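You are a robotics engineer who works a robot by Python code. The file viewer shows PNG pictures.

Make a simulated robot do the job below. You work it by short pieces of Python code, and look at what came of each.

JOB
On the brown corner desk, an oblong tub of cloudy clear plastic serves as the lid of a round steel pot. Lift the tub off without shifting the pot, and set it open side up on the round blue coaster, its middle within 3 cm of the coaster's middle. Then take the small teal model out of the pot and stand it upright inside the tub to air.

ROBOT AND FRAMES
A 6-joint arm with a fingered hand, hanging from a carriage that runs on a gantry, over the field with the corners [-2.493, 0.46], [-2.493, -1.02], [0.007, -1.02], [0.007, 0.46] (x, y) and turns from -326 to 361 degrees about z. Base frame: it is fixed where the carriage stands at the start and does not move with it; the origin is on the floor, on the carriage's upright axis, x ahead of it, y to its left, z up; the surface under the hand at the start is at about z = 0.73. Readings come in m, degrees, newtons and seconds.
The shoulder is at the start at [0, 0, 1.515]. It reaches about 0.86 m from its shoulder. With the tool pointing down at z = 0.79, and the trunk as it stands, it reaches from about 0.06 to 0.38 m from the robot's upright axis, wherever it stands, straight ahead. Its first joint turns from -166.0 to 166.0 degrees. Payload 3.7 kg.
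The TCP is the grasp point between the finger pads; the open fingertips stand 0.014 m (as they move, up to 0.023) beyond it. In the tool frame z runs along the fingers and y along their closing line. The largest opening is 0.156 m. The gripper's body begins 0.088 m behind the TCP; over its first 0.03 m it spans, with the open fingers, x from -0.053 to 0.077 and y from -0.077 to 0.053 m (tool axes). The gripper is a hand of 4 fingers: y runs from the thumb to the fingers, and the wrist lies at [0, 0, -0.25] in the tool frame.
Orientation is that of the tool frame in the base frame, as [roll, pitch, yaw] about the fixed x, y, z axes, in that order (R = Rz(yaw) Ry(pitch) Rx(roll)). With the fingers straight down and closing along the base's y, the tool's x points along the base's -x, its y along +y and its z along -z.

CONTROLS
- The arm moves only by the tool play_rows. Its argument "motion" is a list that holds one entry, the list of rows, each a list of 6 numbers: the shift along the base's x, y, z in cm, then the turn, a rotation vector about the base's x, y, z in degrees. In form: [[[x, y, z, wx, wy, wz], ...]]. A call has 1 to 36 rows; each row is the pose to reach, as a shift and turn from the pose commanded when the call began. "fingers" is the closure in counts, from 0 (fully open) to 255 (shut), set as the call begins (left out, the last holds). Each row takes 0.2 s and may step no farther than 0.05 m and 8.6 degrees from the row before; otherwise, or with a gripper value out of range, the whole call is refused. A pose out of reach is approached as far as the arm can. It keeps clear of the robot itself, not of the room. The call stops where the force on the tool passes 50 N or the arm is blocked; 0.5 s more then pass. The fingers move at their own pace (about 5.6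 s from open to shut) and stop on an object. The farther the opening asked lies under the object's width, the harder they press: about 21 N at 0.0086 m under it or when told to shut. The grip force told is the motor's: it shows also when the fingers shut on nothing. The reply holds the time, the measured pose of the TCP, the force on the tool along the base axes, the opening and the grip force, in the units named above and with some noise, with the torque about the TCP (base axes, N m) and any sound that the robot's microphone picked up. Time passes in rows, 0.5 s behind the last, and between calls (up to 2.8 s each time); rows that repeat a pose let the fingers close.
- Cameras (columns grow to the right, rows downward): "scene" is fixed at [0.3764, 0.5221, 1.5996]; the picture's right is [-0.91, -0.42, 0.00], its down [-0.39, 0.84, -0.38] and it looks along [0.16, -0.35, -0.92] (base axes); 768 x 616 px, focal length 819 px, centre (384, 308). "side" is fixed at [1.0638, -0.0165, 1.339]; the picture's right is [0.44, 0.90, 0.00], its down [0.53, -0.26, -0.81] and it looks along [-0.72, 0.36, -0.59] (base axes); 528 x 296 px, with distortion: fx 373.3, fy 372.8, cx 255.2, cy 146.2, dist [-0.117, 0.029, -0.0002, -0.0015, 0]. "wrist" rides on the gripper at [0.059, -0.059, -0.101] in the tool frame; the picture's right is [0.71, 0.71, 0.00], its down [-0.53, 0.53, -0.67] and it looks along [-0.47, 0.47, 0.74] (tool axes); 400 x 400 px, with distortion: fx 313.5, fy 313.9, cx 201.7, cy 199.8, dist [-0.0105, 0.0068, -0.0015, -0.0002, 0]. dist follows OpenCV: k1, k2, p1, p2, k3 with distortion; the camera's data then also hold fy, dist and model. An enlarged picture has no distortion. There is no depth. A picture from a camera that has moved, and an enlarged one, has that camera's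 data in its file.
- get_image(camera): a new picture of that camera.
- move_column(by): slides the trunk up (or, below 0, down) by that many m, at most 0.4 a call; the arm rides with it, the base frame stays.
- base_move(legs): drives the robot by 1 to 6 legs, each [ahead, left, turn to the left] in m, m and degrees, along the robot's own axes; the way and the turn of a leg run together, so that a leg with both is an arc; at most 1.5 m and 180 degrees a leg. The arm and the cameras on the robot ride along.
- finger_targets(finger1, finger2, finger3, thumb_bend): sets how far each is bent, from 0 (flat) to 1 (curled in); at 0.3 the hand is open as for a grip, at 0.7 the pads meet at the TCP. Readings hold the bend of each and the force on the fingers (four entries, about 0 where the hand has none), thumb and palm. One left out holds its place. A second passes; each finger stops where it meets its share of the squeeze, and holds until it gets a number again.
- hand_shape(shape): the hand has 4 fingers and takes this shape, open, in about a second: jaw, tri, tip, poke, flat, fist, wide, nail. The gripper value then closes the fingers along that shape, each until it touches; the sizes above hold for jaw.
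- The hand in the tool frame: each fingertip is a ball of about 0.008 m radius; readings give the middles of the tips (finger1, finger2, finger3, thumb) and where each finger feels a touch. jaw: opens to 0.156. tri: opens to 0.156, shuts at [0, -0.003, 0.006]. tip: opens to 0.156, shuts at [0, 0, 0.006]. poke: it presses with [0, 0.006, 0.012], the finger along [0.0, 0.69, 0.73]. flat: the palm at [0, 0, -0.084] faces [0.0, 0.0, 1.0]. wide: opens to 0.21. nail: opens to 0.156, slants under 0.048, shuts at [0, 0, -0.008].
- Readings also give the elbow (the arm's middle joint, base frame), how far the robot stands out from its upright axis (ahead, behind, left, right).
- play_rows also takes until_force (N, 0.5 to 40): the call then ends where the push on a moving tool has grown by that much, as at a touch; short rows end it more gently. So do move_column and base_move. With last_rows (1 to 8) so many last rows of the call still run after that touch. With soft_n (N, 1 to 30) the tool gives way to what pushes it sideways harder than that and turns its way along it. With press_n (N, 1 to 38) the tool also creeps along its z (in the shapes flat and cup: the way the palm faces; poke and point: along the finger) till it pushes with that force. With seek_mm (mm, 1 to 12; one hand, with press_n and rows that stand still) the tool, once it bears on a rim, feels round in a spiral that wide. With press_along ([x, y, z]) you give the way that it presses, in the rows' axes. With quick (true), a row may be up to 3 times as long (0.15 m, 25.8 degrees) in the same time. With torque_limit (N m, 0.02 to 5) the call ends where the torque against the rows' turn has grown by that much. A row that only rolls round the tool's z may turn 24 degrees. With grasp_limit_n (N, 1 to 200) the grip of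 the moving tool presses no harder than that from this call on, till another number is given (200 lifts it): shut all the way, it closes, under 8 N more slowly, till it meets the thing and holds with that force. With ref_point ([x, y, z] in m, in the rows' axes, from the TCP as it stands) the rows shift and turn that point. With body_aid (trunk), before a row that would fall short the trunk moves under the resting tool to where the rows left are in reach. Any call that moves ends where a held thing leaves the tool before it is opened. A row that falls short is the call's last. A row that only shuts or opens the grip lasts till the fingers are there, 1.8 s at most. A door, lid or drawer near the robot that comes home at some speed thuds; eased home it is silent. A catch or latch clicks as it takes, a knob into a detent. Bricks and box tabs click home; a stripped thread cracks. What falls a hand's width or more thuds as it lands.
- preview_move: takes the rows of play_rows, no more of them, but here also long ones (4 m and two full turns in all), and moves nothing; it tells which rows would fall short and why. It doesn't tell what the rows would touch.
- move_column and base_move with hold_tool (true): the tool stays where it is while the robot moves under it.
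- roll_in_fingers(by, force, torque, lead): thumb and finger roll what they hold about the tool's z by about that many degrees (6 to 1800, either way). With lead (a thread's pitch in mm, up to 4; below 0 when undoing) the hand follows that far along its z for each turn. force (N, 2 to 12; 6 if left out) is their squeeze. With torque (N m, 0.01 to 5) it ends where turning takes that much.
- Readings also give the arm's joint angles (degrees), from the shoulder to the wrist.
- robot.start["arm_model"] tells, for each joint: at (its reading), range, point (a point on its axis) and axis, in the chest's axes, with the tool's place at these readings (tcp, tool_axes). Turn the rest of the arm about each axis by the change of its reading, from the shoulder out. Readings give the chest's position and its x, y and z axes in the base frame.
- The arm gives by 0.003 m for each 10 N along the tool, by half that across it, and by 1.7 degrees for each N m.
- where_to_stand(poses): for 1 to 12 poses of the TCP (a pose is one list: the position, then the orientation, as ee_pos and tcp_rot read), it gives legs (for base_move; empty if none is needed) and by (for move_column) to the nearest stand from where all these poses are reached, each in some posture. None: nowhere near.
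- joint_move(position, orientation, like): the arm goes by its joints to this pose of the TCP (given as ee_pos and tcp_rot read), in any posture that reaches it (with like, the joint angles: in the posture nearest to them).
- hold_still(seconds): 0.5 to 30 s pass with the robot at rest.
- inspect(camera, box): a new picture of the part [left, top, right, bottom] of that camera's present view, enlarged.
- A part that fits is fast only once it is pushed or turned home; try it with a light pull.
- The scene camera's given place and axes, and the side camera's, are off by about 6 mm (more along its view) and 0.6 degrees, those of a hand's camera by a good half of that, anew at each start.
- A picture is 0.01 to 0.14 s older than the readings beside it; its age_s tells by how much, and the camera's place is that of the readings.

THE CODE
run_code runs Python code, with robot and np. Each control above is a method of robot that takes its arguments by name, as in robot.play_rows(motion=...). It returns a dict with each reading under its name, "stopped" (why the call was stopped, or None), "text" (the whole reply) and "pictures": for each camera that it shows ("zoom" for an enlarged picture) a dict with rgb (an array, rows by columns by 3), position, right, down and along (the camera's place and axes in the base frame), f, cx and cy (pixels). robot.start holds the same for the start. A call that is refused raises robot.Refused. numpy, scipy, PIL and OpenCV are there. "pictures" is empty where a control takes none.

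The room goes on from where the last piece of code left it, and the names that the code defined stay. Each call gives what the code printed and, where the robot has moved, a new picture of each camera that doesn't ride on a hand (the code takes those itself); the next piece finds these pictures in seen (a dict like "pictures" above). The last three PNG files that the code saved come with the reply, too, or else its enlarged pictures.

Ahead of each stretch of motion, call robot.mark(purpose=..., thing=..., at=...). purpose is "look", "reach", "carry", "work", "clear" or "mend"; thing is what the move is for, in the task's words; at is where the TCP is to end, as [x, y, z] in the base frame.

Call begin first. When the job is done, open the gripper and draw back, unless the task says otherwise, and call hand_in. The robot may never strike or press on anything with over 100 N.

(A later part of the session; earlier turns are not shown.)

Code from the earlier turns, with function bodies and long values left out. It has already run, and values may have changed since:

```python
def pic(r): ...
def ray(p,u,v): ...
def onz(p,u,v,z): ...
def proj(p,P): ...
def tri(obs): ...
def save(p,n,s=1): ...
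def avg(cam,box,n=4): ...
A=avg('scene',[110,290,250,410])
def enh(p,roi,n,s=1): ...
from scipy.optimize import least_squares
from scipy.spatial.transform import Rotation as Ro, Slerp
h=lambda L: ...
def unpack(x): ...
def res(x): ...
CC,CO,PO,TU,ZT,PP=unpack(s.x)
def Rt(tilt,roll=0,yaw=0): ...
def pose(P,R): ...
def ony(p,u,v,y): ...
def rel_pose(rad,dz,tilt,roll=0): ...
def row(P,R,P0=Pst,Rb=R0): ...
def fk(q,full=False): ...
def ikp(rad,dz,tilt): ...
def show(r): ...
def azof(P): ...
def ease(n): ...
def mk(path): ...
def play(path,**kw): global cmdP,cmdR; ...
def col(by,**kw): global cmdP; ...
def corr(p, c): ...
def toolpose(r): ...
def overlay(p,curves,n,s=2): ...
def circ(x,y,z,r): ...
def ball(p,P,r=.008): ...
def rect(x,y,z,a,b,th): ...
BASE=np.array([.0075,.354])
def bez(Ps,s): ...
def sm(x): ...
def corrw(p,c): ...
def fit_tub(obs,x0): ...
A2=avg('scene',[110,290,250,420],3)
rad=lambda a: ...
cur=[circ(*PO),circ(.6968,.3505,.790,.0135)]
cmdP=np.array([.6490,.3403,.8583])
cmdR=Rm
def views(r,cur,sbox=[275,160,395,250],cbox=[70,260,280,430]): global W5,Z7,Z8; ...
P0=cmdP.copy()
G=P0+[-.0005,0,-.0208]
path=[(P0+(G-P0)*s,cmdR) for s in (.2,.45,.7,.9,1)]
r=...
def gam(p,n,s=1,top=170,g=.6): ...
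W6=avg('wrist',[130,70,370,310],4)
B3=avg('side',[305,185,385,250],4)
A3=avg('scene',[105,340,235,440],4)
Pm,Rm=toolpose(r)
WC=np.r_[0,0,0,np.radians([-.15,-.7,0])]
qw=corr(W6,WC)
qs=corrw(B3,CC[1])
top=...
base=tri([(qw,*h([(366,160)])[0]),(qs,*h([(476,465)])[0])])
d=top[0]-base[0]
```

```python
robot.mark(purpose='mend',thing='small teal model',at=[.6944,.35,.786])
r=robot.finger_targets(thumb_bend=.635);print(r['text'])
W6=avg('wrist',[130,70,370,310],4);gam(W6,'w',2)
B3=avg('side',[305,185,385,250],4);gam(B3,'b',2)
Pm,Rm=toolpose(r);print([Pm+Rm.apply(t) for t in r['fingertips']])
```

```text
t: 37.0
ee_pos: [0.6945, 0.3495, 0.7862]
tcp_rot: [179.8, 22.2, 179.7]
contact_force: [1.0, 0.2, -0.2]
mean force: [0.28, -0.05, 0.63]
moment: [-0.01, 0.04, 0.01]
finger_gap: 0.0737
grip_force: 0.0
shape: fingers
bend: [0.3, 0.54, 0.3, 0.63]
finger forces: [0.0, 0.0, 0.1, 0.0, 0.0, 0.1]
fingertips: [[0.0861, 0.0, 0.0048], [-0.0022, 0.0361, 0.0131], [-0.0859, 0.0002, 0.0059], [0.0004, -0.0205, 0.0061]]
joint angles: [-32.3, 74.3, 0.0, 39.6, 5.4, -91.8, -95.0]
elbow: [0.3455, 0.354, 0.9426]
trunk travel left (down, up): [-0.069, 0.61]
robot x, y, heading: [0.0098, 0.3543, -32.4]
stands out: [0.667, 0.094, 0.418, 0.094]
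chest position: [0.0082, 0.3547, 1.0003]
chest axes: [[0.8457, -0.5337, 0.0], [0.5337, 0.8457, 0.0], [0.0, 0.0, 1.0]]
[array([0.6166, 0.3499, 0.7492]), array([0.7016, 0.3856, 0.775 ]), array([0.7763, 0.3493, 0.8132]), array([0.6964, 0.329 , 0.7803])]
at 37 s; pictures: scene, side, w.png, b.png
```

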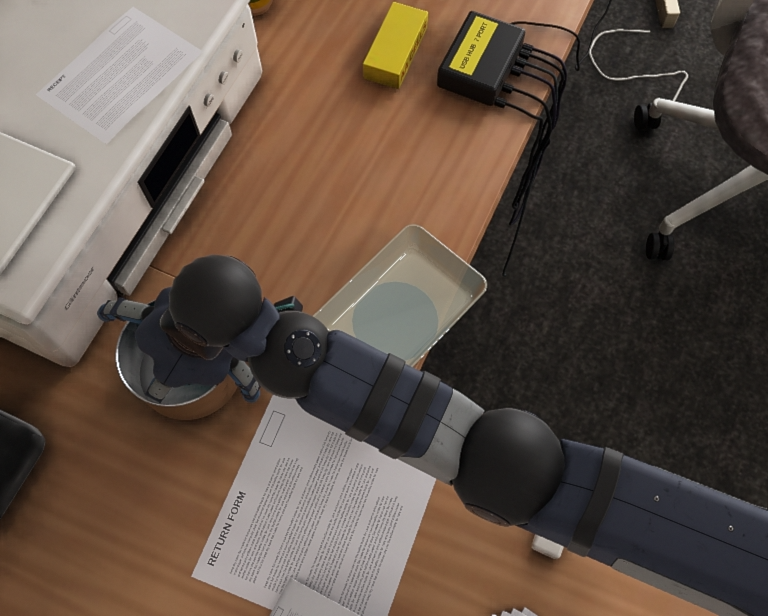

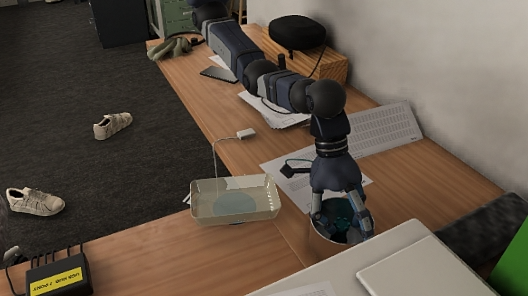

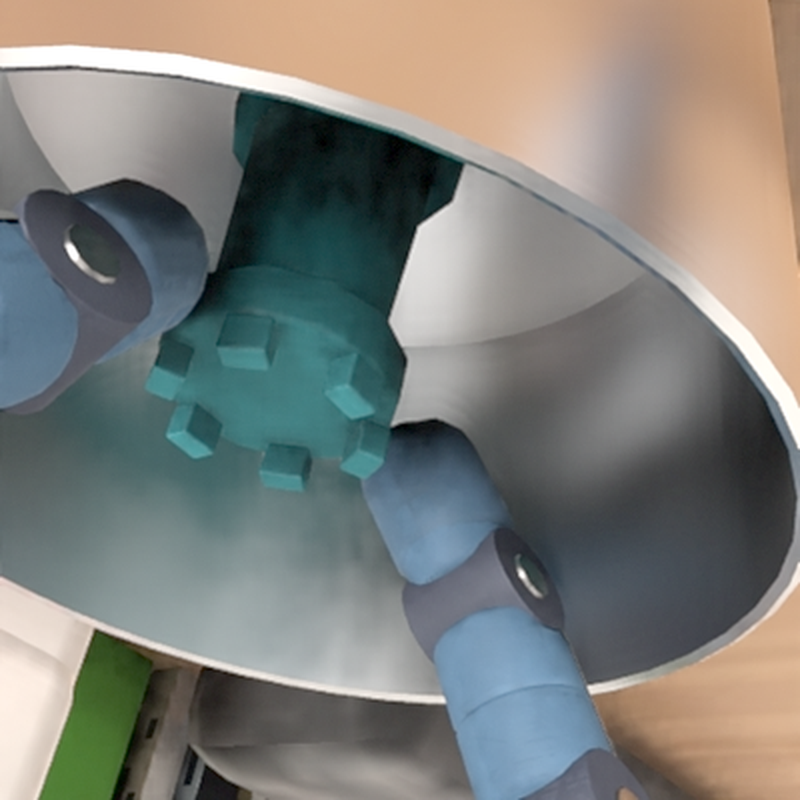

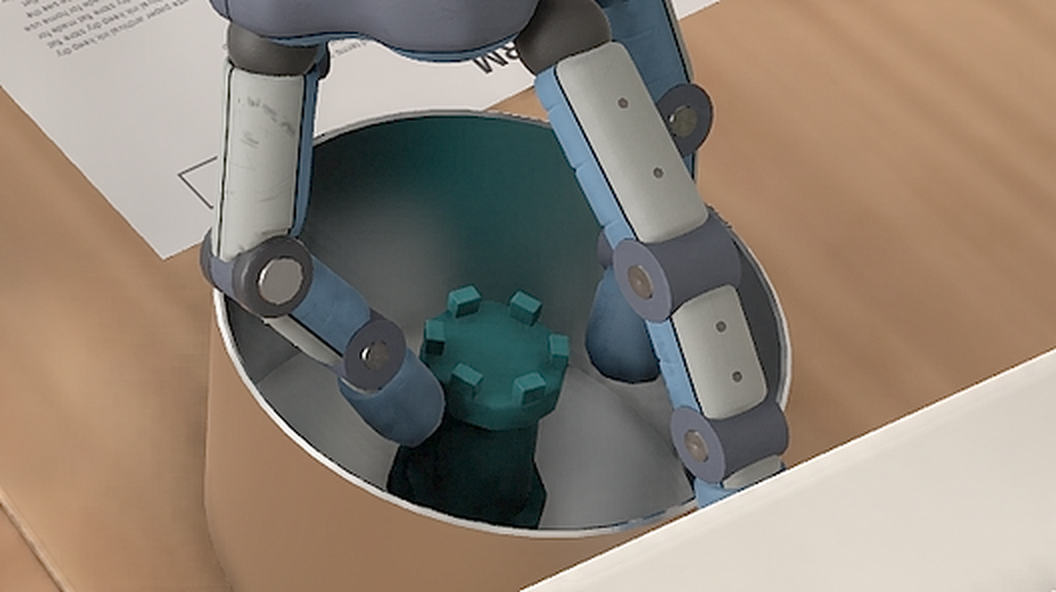

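```python
qw=corr(W6,WC);qs=corrw(B3,CC[1])
top=tri([(qw,*np.mean(h([(243,353),(349,397),(360,462),(283,478),(189,443),(163,382)]),0)),(qs,*np.mean(h([(464,294),(526,298),(559,341),(528,380),(465,373),(433,327)]),0))]);print(top)
if abs(top[0][0]-.6966)<.0025 and abs(top[0][1]-.351)<.0025:
    robot.mark(purpose='reach',thing='small teal model',at=[.6944,.35,.786])
    r=robot.finger_targets(finger2=.655);print(r['text'])
    W6=avg('wrist',[130,70,370,310],4);gam(W6,'w',2)
    B3=avg('side',[305,185,385,250],4);gam(B3,'b',2)
    Pm,Rm=toolpose(r);print([Pm+Rm.apply(t) for t in r['fingertips']])
```

```text
(array([0.6948, 0.3533, 0.7889]), [0.0001, 0.0001])
t: 38.2
ee_pos: [0.6948, 0.3492, 0.7865]
tcp_rot: [179.8, 22.2, 179.7]
contact_force: [0.2, 0.1, 0.2]
mean force: [-0.03, -0.11, 0.02]
moment: [-0.02, 0.02, 0.0]
finger_gap: 0.0743
grip_force: 3.5
shape: fingers
bend: [0.3, 0.63, 0.3, 0.64]
finger forces: [0.1, 3.7, 0.1, 0.1, 3.9, 0.1]
fingertips: [[0.0861, 0.0, 0.0048], [-0.0003, 0.02, 0.0071], [-0.0859, 0.0002, 0.0059], [0.0007, -0.0228, 0.0075]]
touch: [-, [0.0018, 0.0146, 0.007], -, [0.0015, -0.0173, 0.0071]]
joint angles: [-32.3, 74.3, 0.0, 39.6, 5.1, -91.8, -94.8]
elbow: [0.3467, 0.3538, 0.9436]
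trunk travel left (down, up): [-0.069, 0.61]
robot x, y, heading: [0.0098, 0.3543, -32.4]
stands out: [0.667, 0.094, 0.418, 0.094]
chest position: [0.0083, 0.3546, 1.0003]
chest axes: [[0.8457, -0.5337, 0.0001], [0.5337, 0.8457, 0.0], [-0.0001, 0.0001, 1.0]]
[array([0.6169, 0.3496, 0.7495]), array([0.6978, 0.3692, 0.7801]), array([0.7766, 0.349 , 0.8135]), array([0.6969, 0.3264, 0.7792])]
at 38 s; pictures: scene, side, w.png, b.png
```

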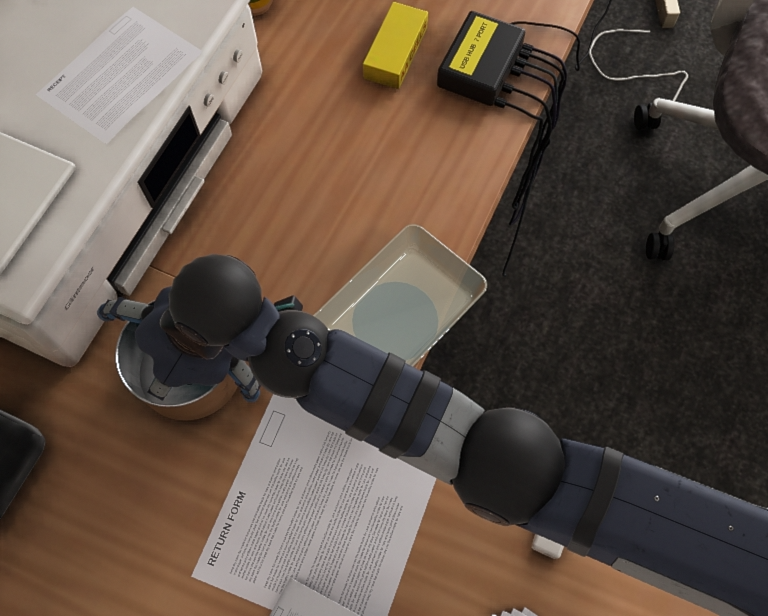

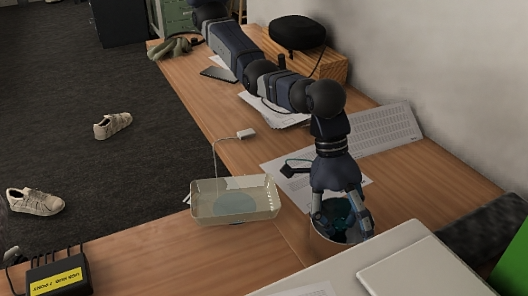

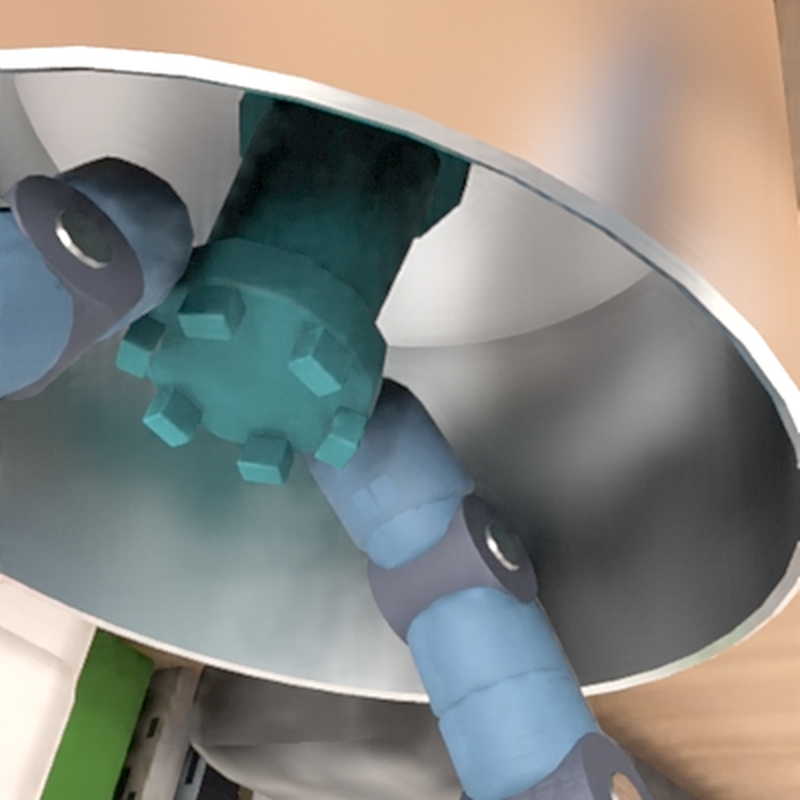

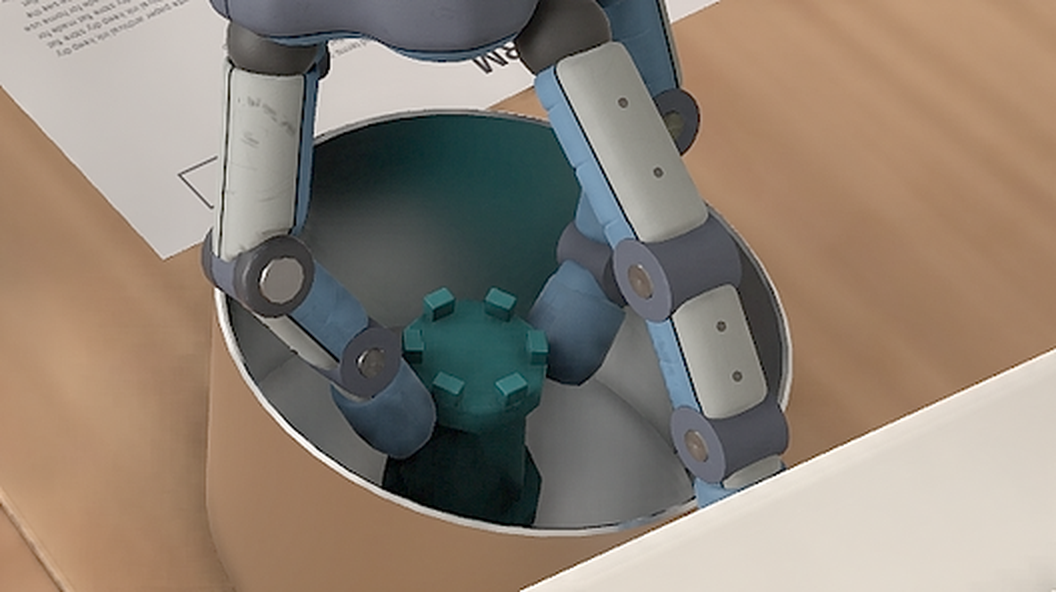

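```python
Z6=avg('scene',[270,200,530,430],1);Z5=avg('side',[165,150,305,250],1)
cmdP=np.array([.6946,.3495,.7863]);cmdR=Rm
azc=azof(CO);Rp=Rt(22,0,azc)
TP=np.r_[CO[:2],0]-Ro.from_euler('z',azc,degrees=True).apply([.0005,-.001,0]);TP[2]=.789
robot.mark(purpose='carry',thing='small teal model',at=[float(v) for v in TP])
r=col(.175);print(r['text'])
assert r['stopped'] is None and r['finger forces'][1]>2
P0=cmdP.copy();H=TP+[0,0,.02];path=[]
for s in ease(16):
    P=bez([P0,np.r_[(P0[:2]+H[:2])/2,P0[2]-.03],H+[0,0,.07],H+[0,0,.035],H],s);path.append((P,Rt(22,0,azof(P))))
    print(P,round(np.linalg.norm(P[:2]-BASE),4),ikp(np.linalg.norm(P[:2]-BASE),P[2]-1.176,22)[0])
pv=robot.preview_move(motion=mk(path));print(pv['text'])
assert 'every row is in reach' in pv['text']
r=play(path);print(r['text'])
W6=avg('wrist',[100,30,400,330],3);gam(W6,'w',2,220,.8)
B3=avg('side',[180,150,292,235],3);gam(B3,'b',2,220,.8)
A3=avg('scene',[270,200,530,430],3);gam(A3,'a',1,220,.8)
```

```text
t: 40.7
ee_pos: [0.6943, 0.3487, 0.9596]
tcp_rot: [179.8, 22.2, 179.7]
contact_force: [-0.8, -0.1, -0.2]
moment: [0.0, 0.01, -0.01]
finger_gap: 0.0739
grip_force: 5.9
shape: fingers
bend: [0.3, 0.64, 0.3, 0.63]
finger forces: [0.0, 5.8, 0.0, 0.0, 6.0, 0.0]
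fingertips: [[0.0861, 0.0, 0.0048], [-0.0011, 0.0204, 0.007], [-0.0859, 0.0002, 0.0059], [0.0002, -0.0217, 0.0059]]
touch: [-, [-0.0002, 0.0153, 0.0051], -, [0.0003, -0.0166, 0.0056]]
joint angles: [-32.4, 74.0, 0.0, 39.6, 5.9, -91.5, -95.4]
elbow: [0.345, 0.3585, 1.1182]
trunk travel left (down, up): [-0.244, 0.435]
robot x, y, heading: [0.0098, 0.3543, -32.4]
stands out: [0.667, 0.094, 0.419, 0.094]
chest position: [0.0076, 0.3551, 1.1777]
chest axes: [[0.8457, -0.5337, 0.0], [0.5337, 0.8457, 0.0], [0.0, 0.0, 1.0]]
[0.6905 0.3462 0.9599] 0.683 [ 72.8  42.8 -93.6]
[0.6789 0.3369 0.9559] 0.6716 [ 69.1  50.5 -97.6]
[0.6611 0.3226 0.9492] 0.6544 [  64.4   59.8 -102.2]
[0.6387 0.3046 0.9399] 0.6332 [  59.4   69.2 -106.6]
[0.6138 0.2845 0.9281] 0.6103 [  54.5   77.9 -110.3]
[0.5886 0.2643 0.9144] 0.588 [  49.7   85.3 -113. ]
[0.5655 0.2457 0.8995] 0.5684 [  45.4   91.1 -114.5]
[0.546  0.23   0.8841] 0.5526 [  41.7   95.3 -115. ]
[0.5314 0.2182 0.869 ] 0.5412 [  38.6   97.9 -114.5]
[0.5215 0.2103 0.8549] 0.5337 [  36.1   99.3 -113.4]
[0.5158 0.2057 0.8422] 0.5295 [  34.3   99.7 -111.9]
[0.513  0.2035 0.8311] 0.5275 [  32.9   99.5 -110.4]
[0.512  0.2027 0.822 ] 0.5267 [  31.9   99.  -108.9]
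[0.5118 0.2025 0.815 ] 0.5265 [  31.3   98.5 -107.8]
[0.5118 0.2025 0.8106] 0.5265 [  30.9   98.1 -107. ]
[0.5118 0.2025 0.809 ] 0.5265 [  30.7   98.  -106.7]
every row is in reach
fingertips at the last pose, as now bent (base frame): [[0.438, 0.224, 0.772], [0.521, 0.22, 0.803], [0.591, 0.178, 0.835], [0.508, 0.18, 0.803]]
t: 44.2
ee_pos: [0.5134, 0.2021, 0.8098]
tcp_rot: [179.8, 21.8, 163.1]
contact_force: [-0.3, -0.8, -1.0]
moment: [-0.02, -0.04, -0.01]
finger_gap: 0.0744
grip_force: 6.9
shape: fingers
bend: [0.3, 0.64, 0.3, 0.63]
finger forces: [0.0, 5.8, 0.0, 0.0, 6.0, 0.0]
fingertips: [[0.0861, 0.0, 0.0048], [0.0002, 0.0206, 0.0073], [-0.0859, 0.0002, 0.0059], [0.0002, -0.0217, 0.0059]]
touch: [-, [0.0006, 0.0147, 0.0053], -, [0.0008, -0.0161, 0.0059]]
joint angles: [-15.5, 30.8, 0.0, 97.5, 0.3, -106.4, -90.2]
elbow: [0.2029, 0.2945, 0.9077]
joints allow a turn about the tool's z of: [260.0, -80.0]
trunk travel left (down, up): [-0.244, 0.435]
robot x, y, heading: [0.0098, 0.3543, -32.4]
stands out: [0.599, 0.094, 0.199, 0.094]
chest position: [0.0076, 0.3552, 1.1778]
chest axes: [[0.8457, -0.5337, 0.0], [0.5337, 0.8457, 0.0], [0.0, 0.0, 1.0]]
at 44 s; pictures: scene, side, w.png, b.png, a.png
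```

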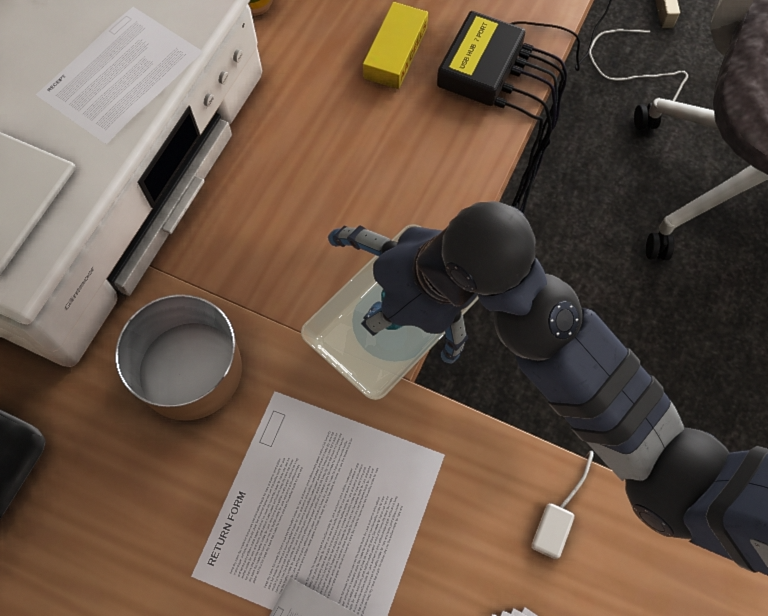

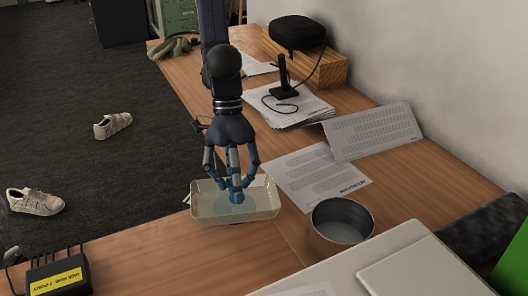

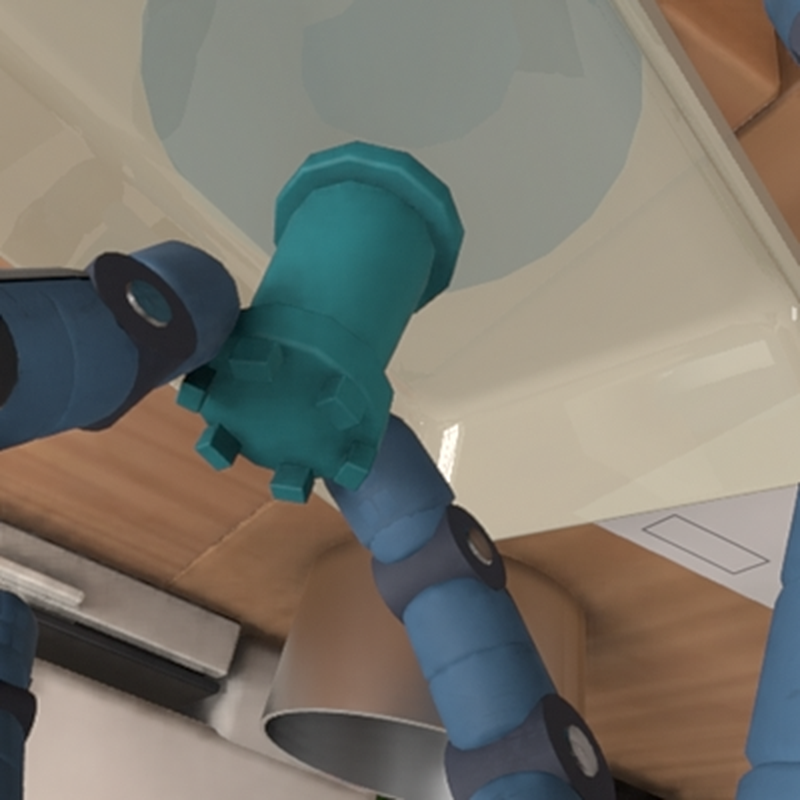

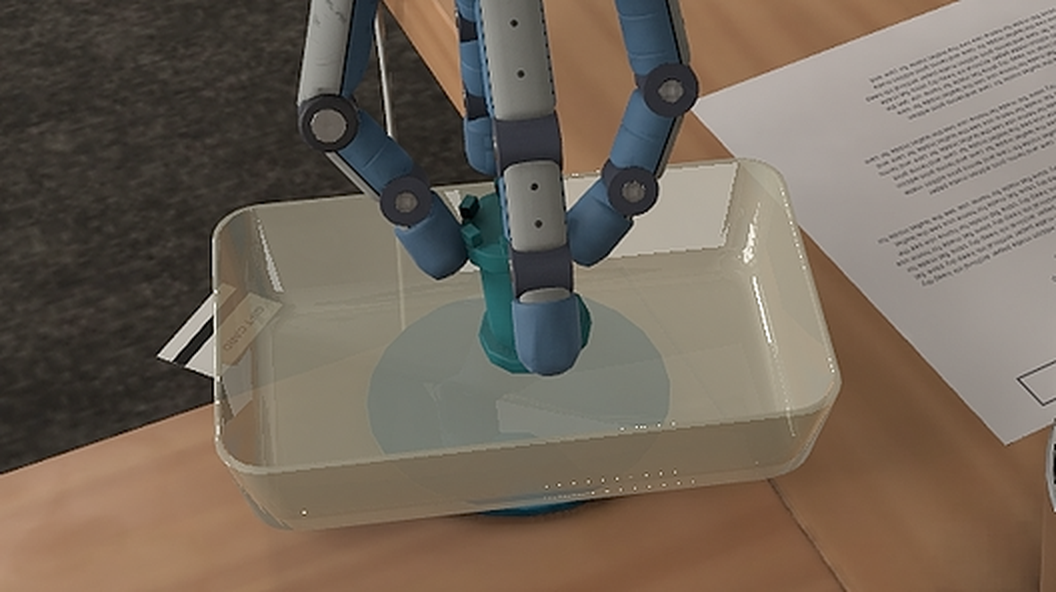

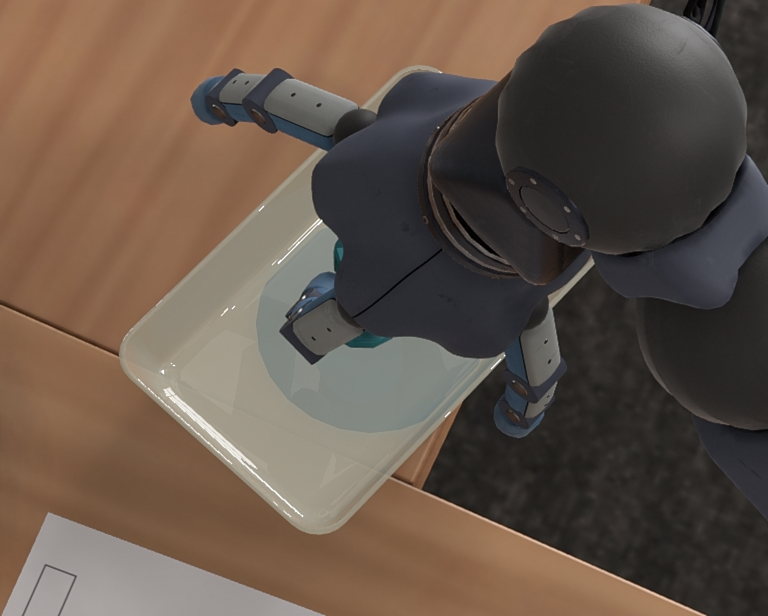

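```python
qw=corr(W6,WC);qs=corrw(B3,CC[1])
base=tri([(qw,*h([(370,232)])[0]),(qs,*h([(535.5,326)])[0])]);print(base)
mw=h([(252,369),(338,412),(349,478),(288,491),(213,455),(191,397)])
m1=tri([(qw,*mw[5]),(qs,*h([(469,203)])[0])]);m2=tri([(qw,*mw[4]),(qs,*h([(470,231)])[0])]);print(m1,m2)
def f(x):
    R=Ro.from_euler('zxy',[x[5],x[3],x[4]],degrees=True);a=np.radians(-60*np.arange(6))
    M=x[:3]+R.apply(np.c_[.0135*np.cos(a),.0135*np.sin(a),0*a]);b=x[:3]+R.apply([0,0,-x[6]])
    return np.r_[(proj(qw,M)-mw).ravel()/2,(proj(qs,M[[5,4]])-h([(469,203),(470,231)])).ravel(),(proj(qw,b)-h([(370,232)])).ravel()/2,(proj(qs,b)-h([(535.5,326)])).ravel()]
s=least_squares(f,[.513,.2,.812,0,0,190,.05],x_scale=[.001]*3+[1]*3+[.001]);print(s.x,s.fun.round(1));RX=s.x
A4=avg('scene',[110,290,250,420],3)
im=np.stack([A2['f32'].mean(2),A4['f32'].mean(2),A4['f32'].mean(2)],2);gam({'f32':im},'a')
```

```text
(array([0.5128, 0.2079, 0.7627]), [0.0005, 0.0005])
(array([0.5073, 0.1888, 0.8172]), [0.0019, 0.0019]) (array([0.5166, 0.1909, 0.8168]), [0.0042, 0.0042])
[  0.5059   0.1994   0.8173   8.3299  -6.5402 213.1953   0.0557] [ 2.  -1.2  2.   1.1 -0.3  1.2 -2.8  1.3 -2.7 -0.7 -0.6 -2.5 -7.   4.6 10.5 -4.9  0.5 -0.4 -1.7  0.1]
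at 44 s; pictures: a.png
```

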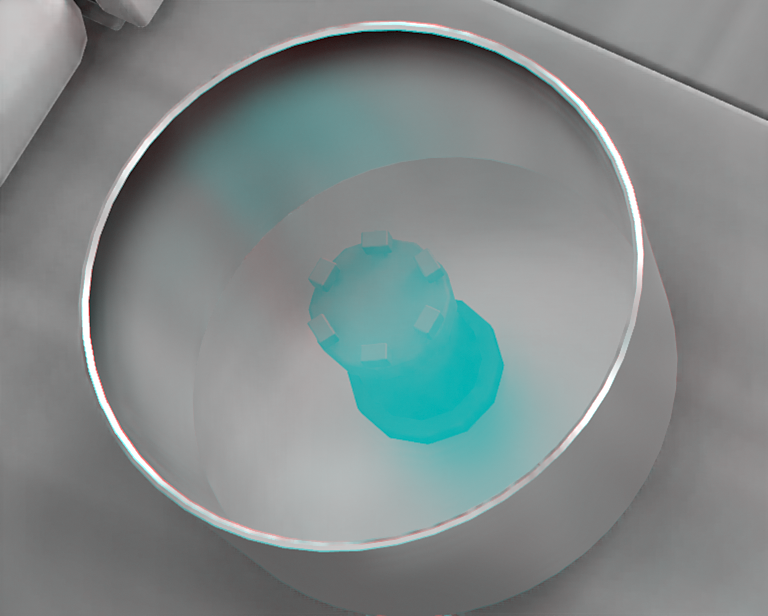

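```python
def f(x):
    R=Ro.from_euler('zxy',[x[5],x[3],x[4]],degrees=True);a=np.radians(-60*np.arange(6))
    M=x[:3]+R.apply(np.c_[.0135*np.cos(a),.0135*np.sin(a),0*a]);b=x[:3]+R.apply([0,0,-x[6]])
    return np.r_[(proj(qw,M)-mw).ravel()/2,(proj(qs,M[[0,5]])-h([(469,203),(470,231)])).ravel(),(proj(qw,b)-h([(370,232)])).ravel()/2,(proj(qs,b)-h([(535.5,326)])).ravel()]
s=least_squares(f,[.513,.2,.812,0,0,190,.05],x_scale=[.001]*3+[1]*3+[.001]);print(s.x,s.fun.round(1));RX=s.x
Pm,Rm=toolpose(r);print(Pm,cmdP)
dR=Ro.from_euler('xy',RX[3:5],degrees=True).inv()
print(robot.preview_move(motion=mk([(cmdP+[0,0,-.02],dR*cmdR)]))['text'])
```

```text
[  0.5112   0.2012   0.8138   7.5434  -2.2209 219.8166   0.0515] [-0.1  0.6 -0.4  0.8  0.2 -0.5  0.1 -0.1  0.5 -0.4  0.3 -0.4 -0.6 -0.5 -0.1  0.3  0.3  0.9 -0.4  0.6]
[0.5134 0.2021 0.8098] [0.5118 0.2025 0.809 ]
every row is in reach
fingertips at the last pose, as now bent (base frame): [[0.436, 0.22, 0.752], [0.52, 0.219, 0.78], [0.592, 0.182, 0.815], [0.508, 0.18, 0.786]]
at 44 s; pictures: scene, side
```

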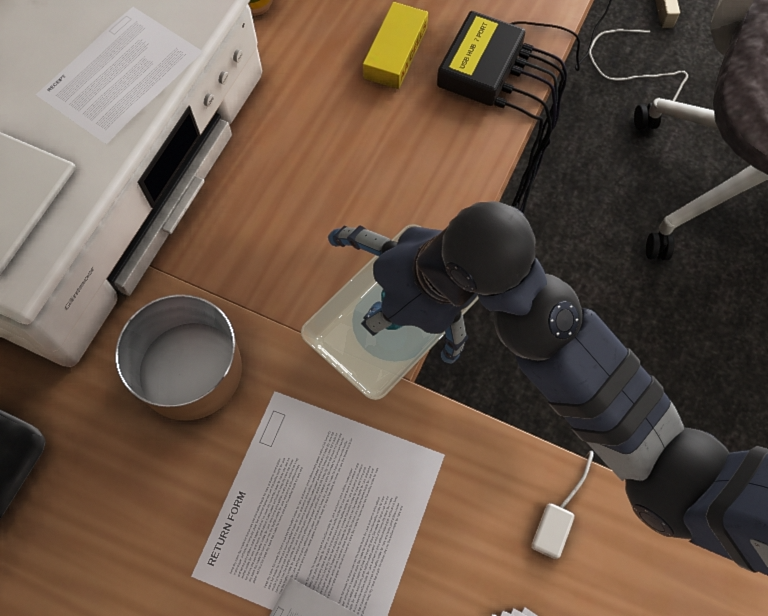

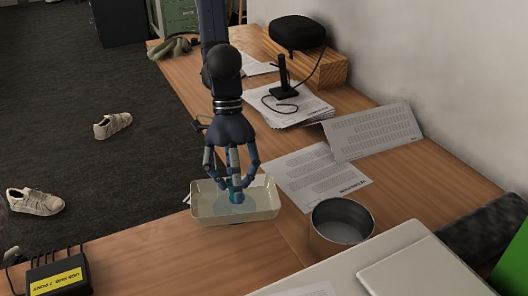

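```python
P0=cmdP.copy();Rb=cmdR;G=P0+[-.0015,-.0005,-.0218];rv=dR.as_rotvec()
path=[(P0+(G-P0)*s,Ro.from_rotvec(rv*k)*Rb) for s,k in zip((.1,.25,.42,.58,.72,.84,.93,1),(.12,.35,.62,.85,1,1,1,1))]
pv=robot.preview_move(motion=mk(path));print(pv['text']);assert 'every row is in reach' in pv['text']
r=play(path,until_force=2);print(r['text'])
W6=avg('wrist',[100,30,400,330],3);gam(W6,'w',2,220,.8)
B3=avg('side',[180,150,292,235],3);gam(B3,'b',2,220,.8)
```

```text
every row is in reach
fingertips at the last pose, as now bent (base frame): [[0.435, 0.219, 0.75], [0.518, 0.219, 0.778], [0.59, 0.181, 0.813], [0.506, 0.179, 0.785]]
t: 46.1
ee_pos: [0.5109, 0.2017, 0.7867]
tcp_rot: [-171.4, 21.7, 166.2]
contact_force: [-1.2, -0.1, 0.8]
moment: [0.0, 0.01, 0.03]
finger_gap: 0.0744
grip_force: 5.8
shape: fingers
bend: [0.3, 0.64, 0.3, 0.63]
finger forces: [0.1, 5.7, 0.0, 0.0, 6.4, 0.0]
fingertips: [[0.0861, 0.0, 0.0048], [0.0002, 0.0206, 0.0073], [-0.0859, 0.0002, 0.0059], [0.0002, -0.0217, 0.0059]]
touch: [-, [0.0003, 0.0147, 0.0054], -, [-0.0003, -0.0162, 0.0059]]
joint angles: [-14.7, 30.2, 0.0, 94.1, -30.6, -103.8, -63.7]
elbow: [0.2004, 0.2912, 0.9029]
joints allow a turn about the tool's z of: [230.0, -110.0]
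trunk travel left (down, up): [-0.244, 0.435]
robot x, y, heading: [0.0098, 0.3543, -32.4]
stands out: [0.598, 0.094, 0.202, 0.094]
chest position: [0.0076, 0.3551, 1.1778]
chest axes: [[0.8457, -0.5337, 0.0], [0.5337, 0.8457, 0.0], [0.0, 0.0, 1.0]]
at 46 s; pictures: scene, side, w.png, b.png
```

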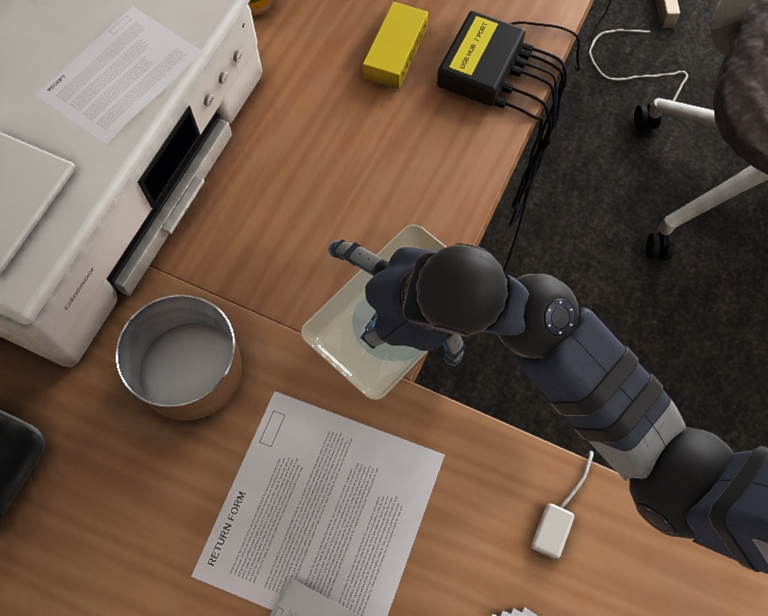

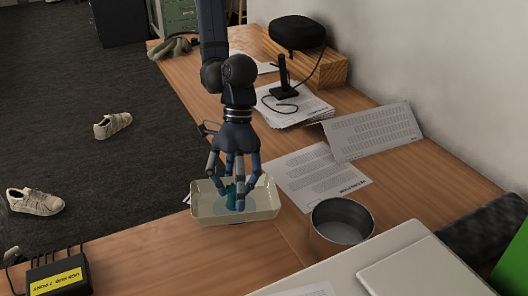

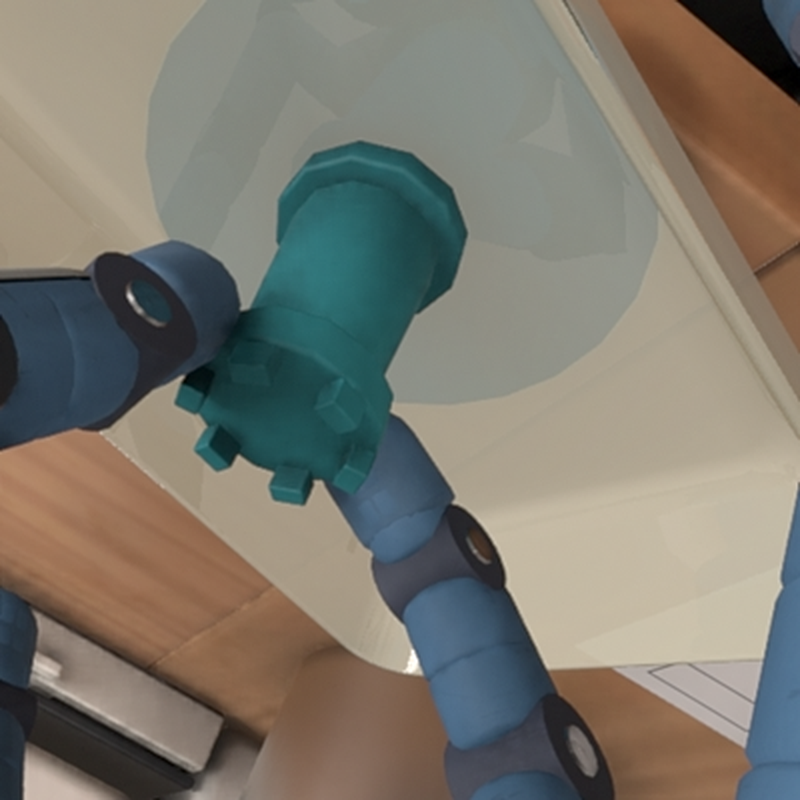

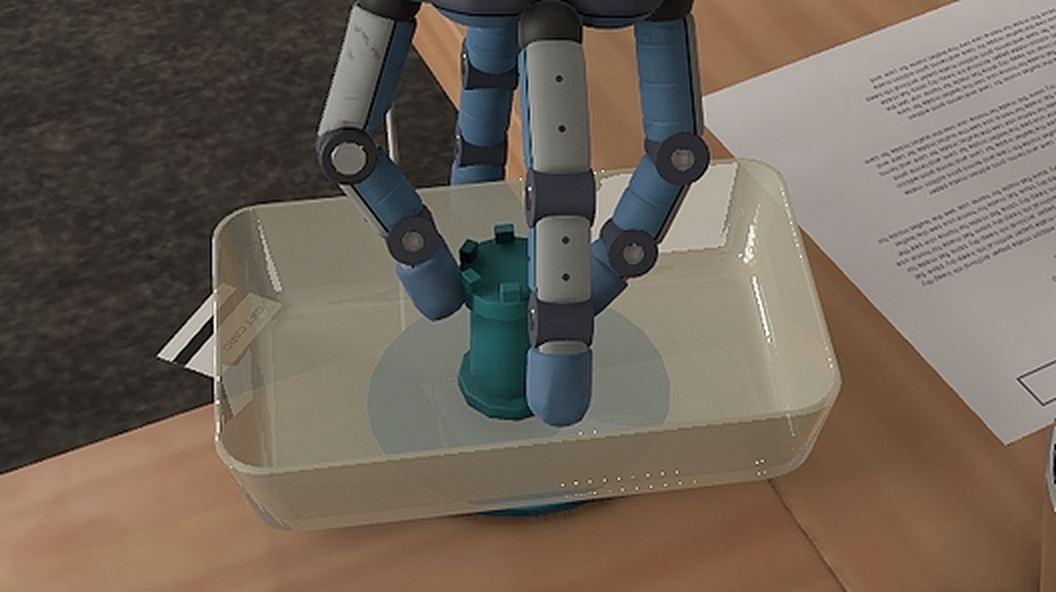

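```python
END=cmdP+[0,0,.13]-.09*rad(azc)
robot.mark(purpose='clear',thing='small teal model',at=[float(v) for v in END])
r=robot.finger_targets(finger2=.48,thumb_bend=.48);print(r['fingertips'],r['finger forces'])
assert max(r['finger forces'])<1 and r['fingertips'][1][1]>.035 and r['fingertips'][3][1]<-.035
r=col(.13);print(r['stopped'],r['ee_pos'])
P0=cmdP.copy();path=[(P0+(END-P0)*s,cmdR) for s in ease(7)]
pv=robot.preview_move(motion=mk(path));print(pv['text'])
if 'every row is in reach' not in pv['text']:
    path=[(P0+(END-P0)*s*.55,cmdR) for s in ease(6)]
r=play(path,fingers=0);print(r['text'])
W6=avg('wrist',[50,0,350,300],3);gam(W6,'w',2,220,.8)
B3=avg('side',[180,150,292,235],3);gam(B3,'b',2,220,.8)
A3=avg('scene',[270,200,530,430],3);gam(A3,'a',1,220,.8)
```

```text
[[0.0861, 0.0, 0.0048], [0.0005, 0.0418, 0.0079], [-0.0859, 0.0002, 0.0059], [-0.0002, -0.0508, 0.0057]] [0.1, 0.0, 0.1, 0.0, 0.1, 0.0]
None [0.5109, 0.2028, 0.9163]
every row is in reach
fingertips at the last pose, as now bent (base frame): [[0.349, 0.245, 0.88], [0.441, 0.275, 0.905], [0.504, 0.207, 0.943], [0.412, 0.179, 0.919]]
t: 51.4
ee_pos: [0.425, 0.2265, 0.9167]
tcp_rot: [-171.6, 21.8, 166.2]
contact_force: [-0.4, -0.9, 0.4]
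moment: [-0.01, -0.01, -0.03]
finger_gap: 0.1551
grip_force: 0.0
shape: jaw
bend: [0.3, 0.3, 0.3, 0.3]
finger forces: [0.0, 0.0, 0.1, 0.0, 0.0, 0.1]
fingertips: [[0.0865, 0.0001, 0.0075], [0.0003, 0.0854, 0.0066], [-0.0859, 0.0002, 0.0059], [0.0003, -0.0866, 0.0057]]
joint angles: [-16.4, 16.4, 0.0, 117.5, -19.8, -113.0, -73.6]
elbow: [0.1301, 0.3175, 0.9923]
joints allow a turn about the tool's z of: [240.0, -100.0]
trunk travel left (down, up): [-0.374, 0.305]
robot x, y, heading: [0.0098, 0.3543, -32.4]
stands out: [0.511, 0.094, 0.208, 0.094]
chest position: [0.0083, 0.3551, 1.3068]
chest axes: [[0.8457, -0.5337, 0.0], [0.5337, 0.8457, 0.0], [0.0, 0.0, 1.0]]
at 51 s; pictures: scene, side, w.png, b.png, a.png
```

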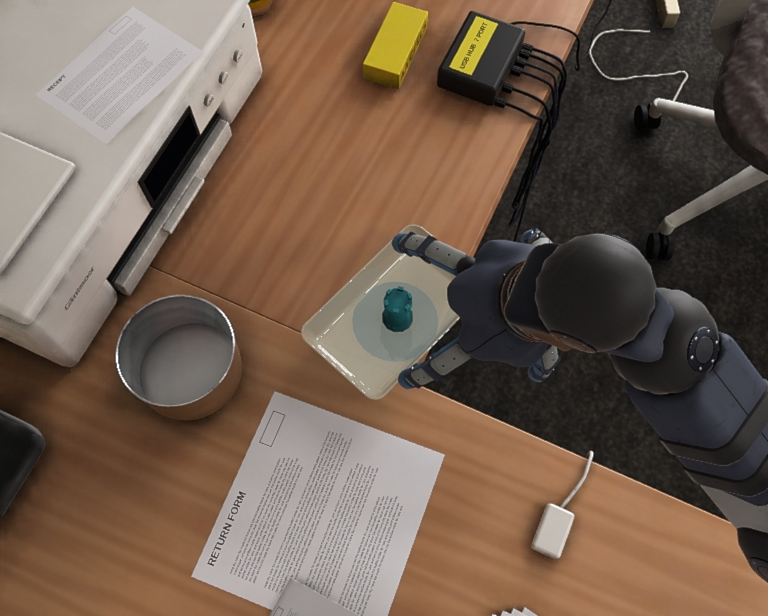

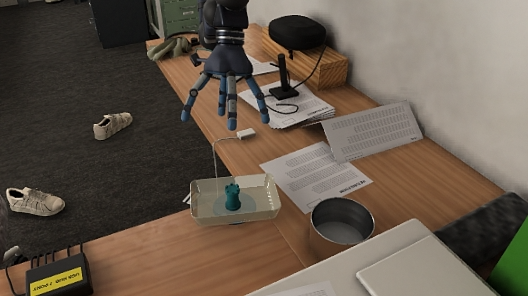

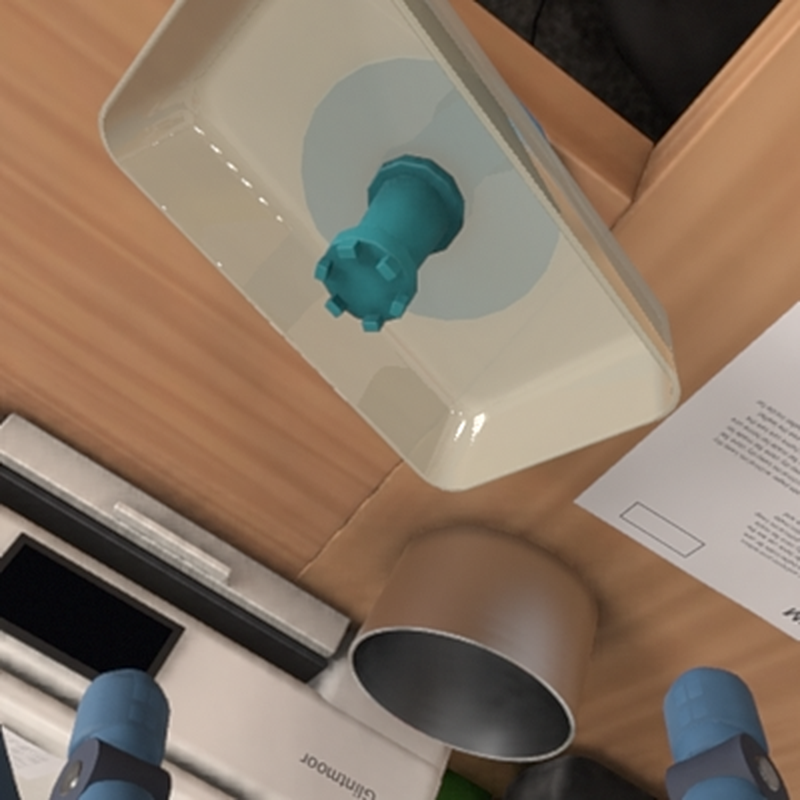

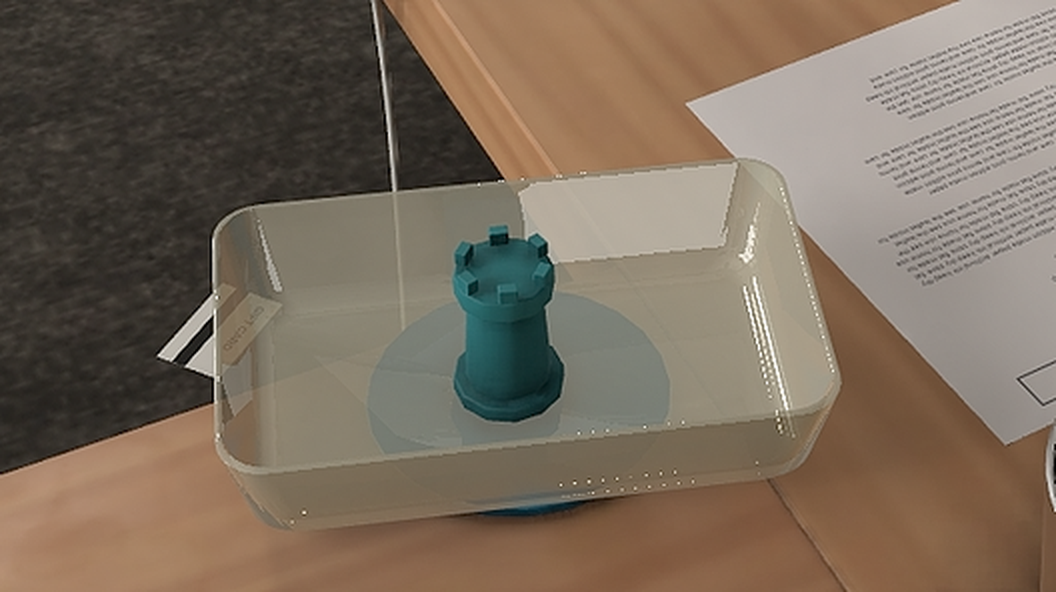

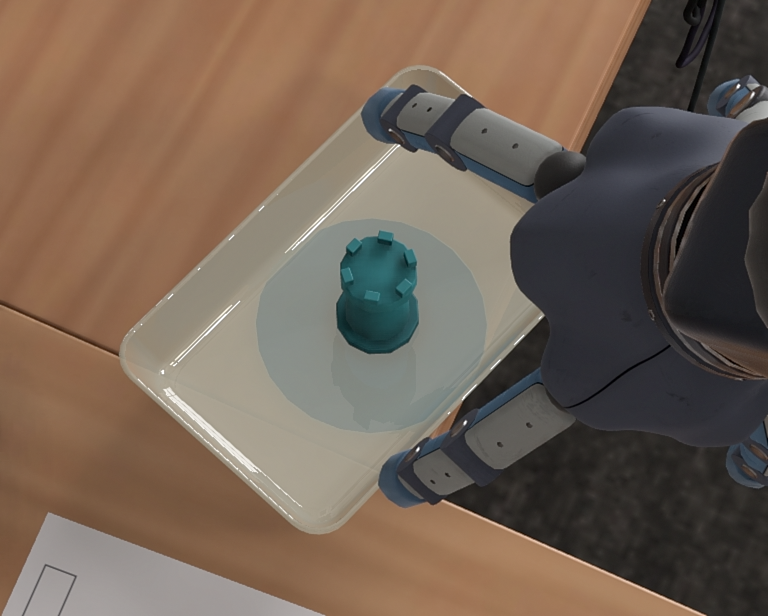

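```python
qa=corrw(A3,CC[0]);qs=corrw(B3,CC[1])
x,e=fit_tub([(qa,[(455,80),(330,140),(250,218),(170,300),(170,419),(270,507),(365,502),(500,360)]),(qs,h([(330,195),(500,180),(680,163),(212,280),(213,420),(805,240),(828,340),(350,461),(520,443),(720,423)]))],[.512,.2,.774,0,0,-16.5])
c=np.mean([onz(qa,*uv,.735) for uv in((257,325),(486,325),(371,218),(371,432))],0)
print(x,e,c,'offset',np.linalg.norm(x[:2]-c[:2]))
A5=avg('scene',[110,290,250,410],2)
def rimc(p):
    g=p['f32'].mean(2);q=corrw(p,CC[0]);out=[]
    for a in np.linspace(0,2*np.pi,72,endpoint=False):
        rs=np.linspace(.057,.065,33);P=np.c_[PO[0]+rs*np.cos(a),PO[1]+rs*np.sin(a),PO[2]+0*rs];uv=proj(q,P).round().astype(int)
        out.append(P[np.argmax(g[np.clip(uv[:,1],0,615),uv[:,0]]),:2])
    out=np.array(out);return least_squares(lambda x:np.linalg.norm(out-x[:2],axis=1)-x[2],[PO[0],PO[1],.06],loss='cauchy',f_scale=.0004).x
print(rimc(A),rimc(A5))
```

```text
[  0.5115   0.2026   0.7741  -0.6272  -0.6532 -18.011 ] [ 0.4 -0.9 -1.  -2.4  0.2 -0.6 -2.3 -2.6 -0.4 -0.5 -0.  -0.6 -0.7  0.5 -1.1 -0.4 -0.6 -0.5] [0.512  0.2012 0.735 ] offset 0.0015035967847274662
[0.6965 0.3502 0.0608] [0.6963 0.3506 0.0607]
at 51 s; pictures: 188_zoom.png, 189_zoom.png
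```

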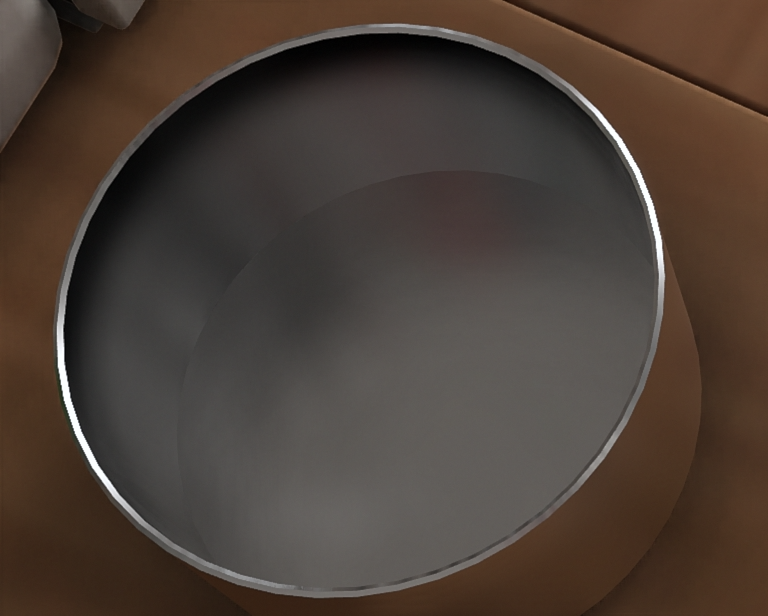

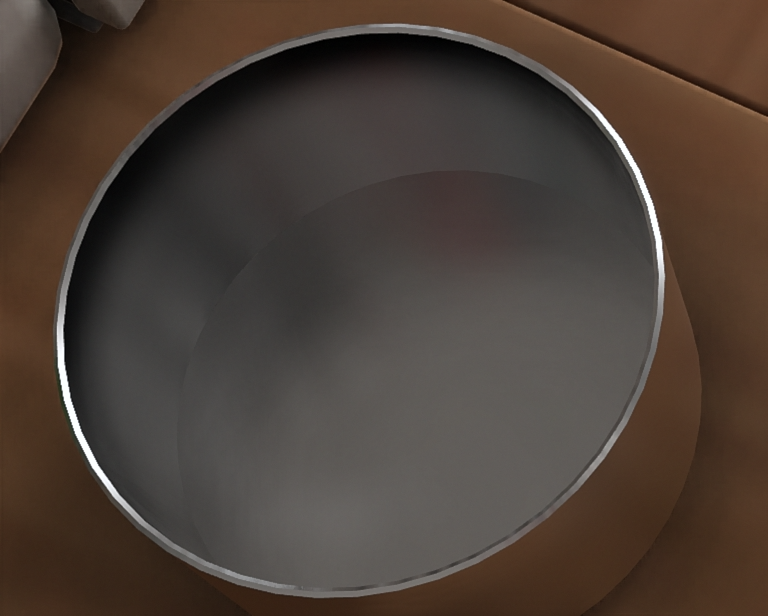

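Request:
hand_in()

```text
Handed in.
```

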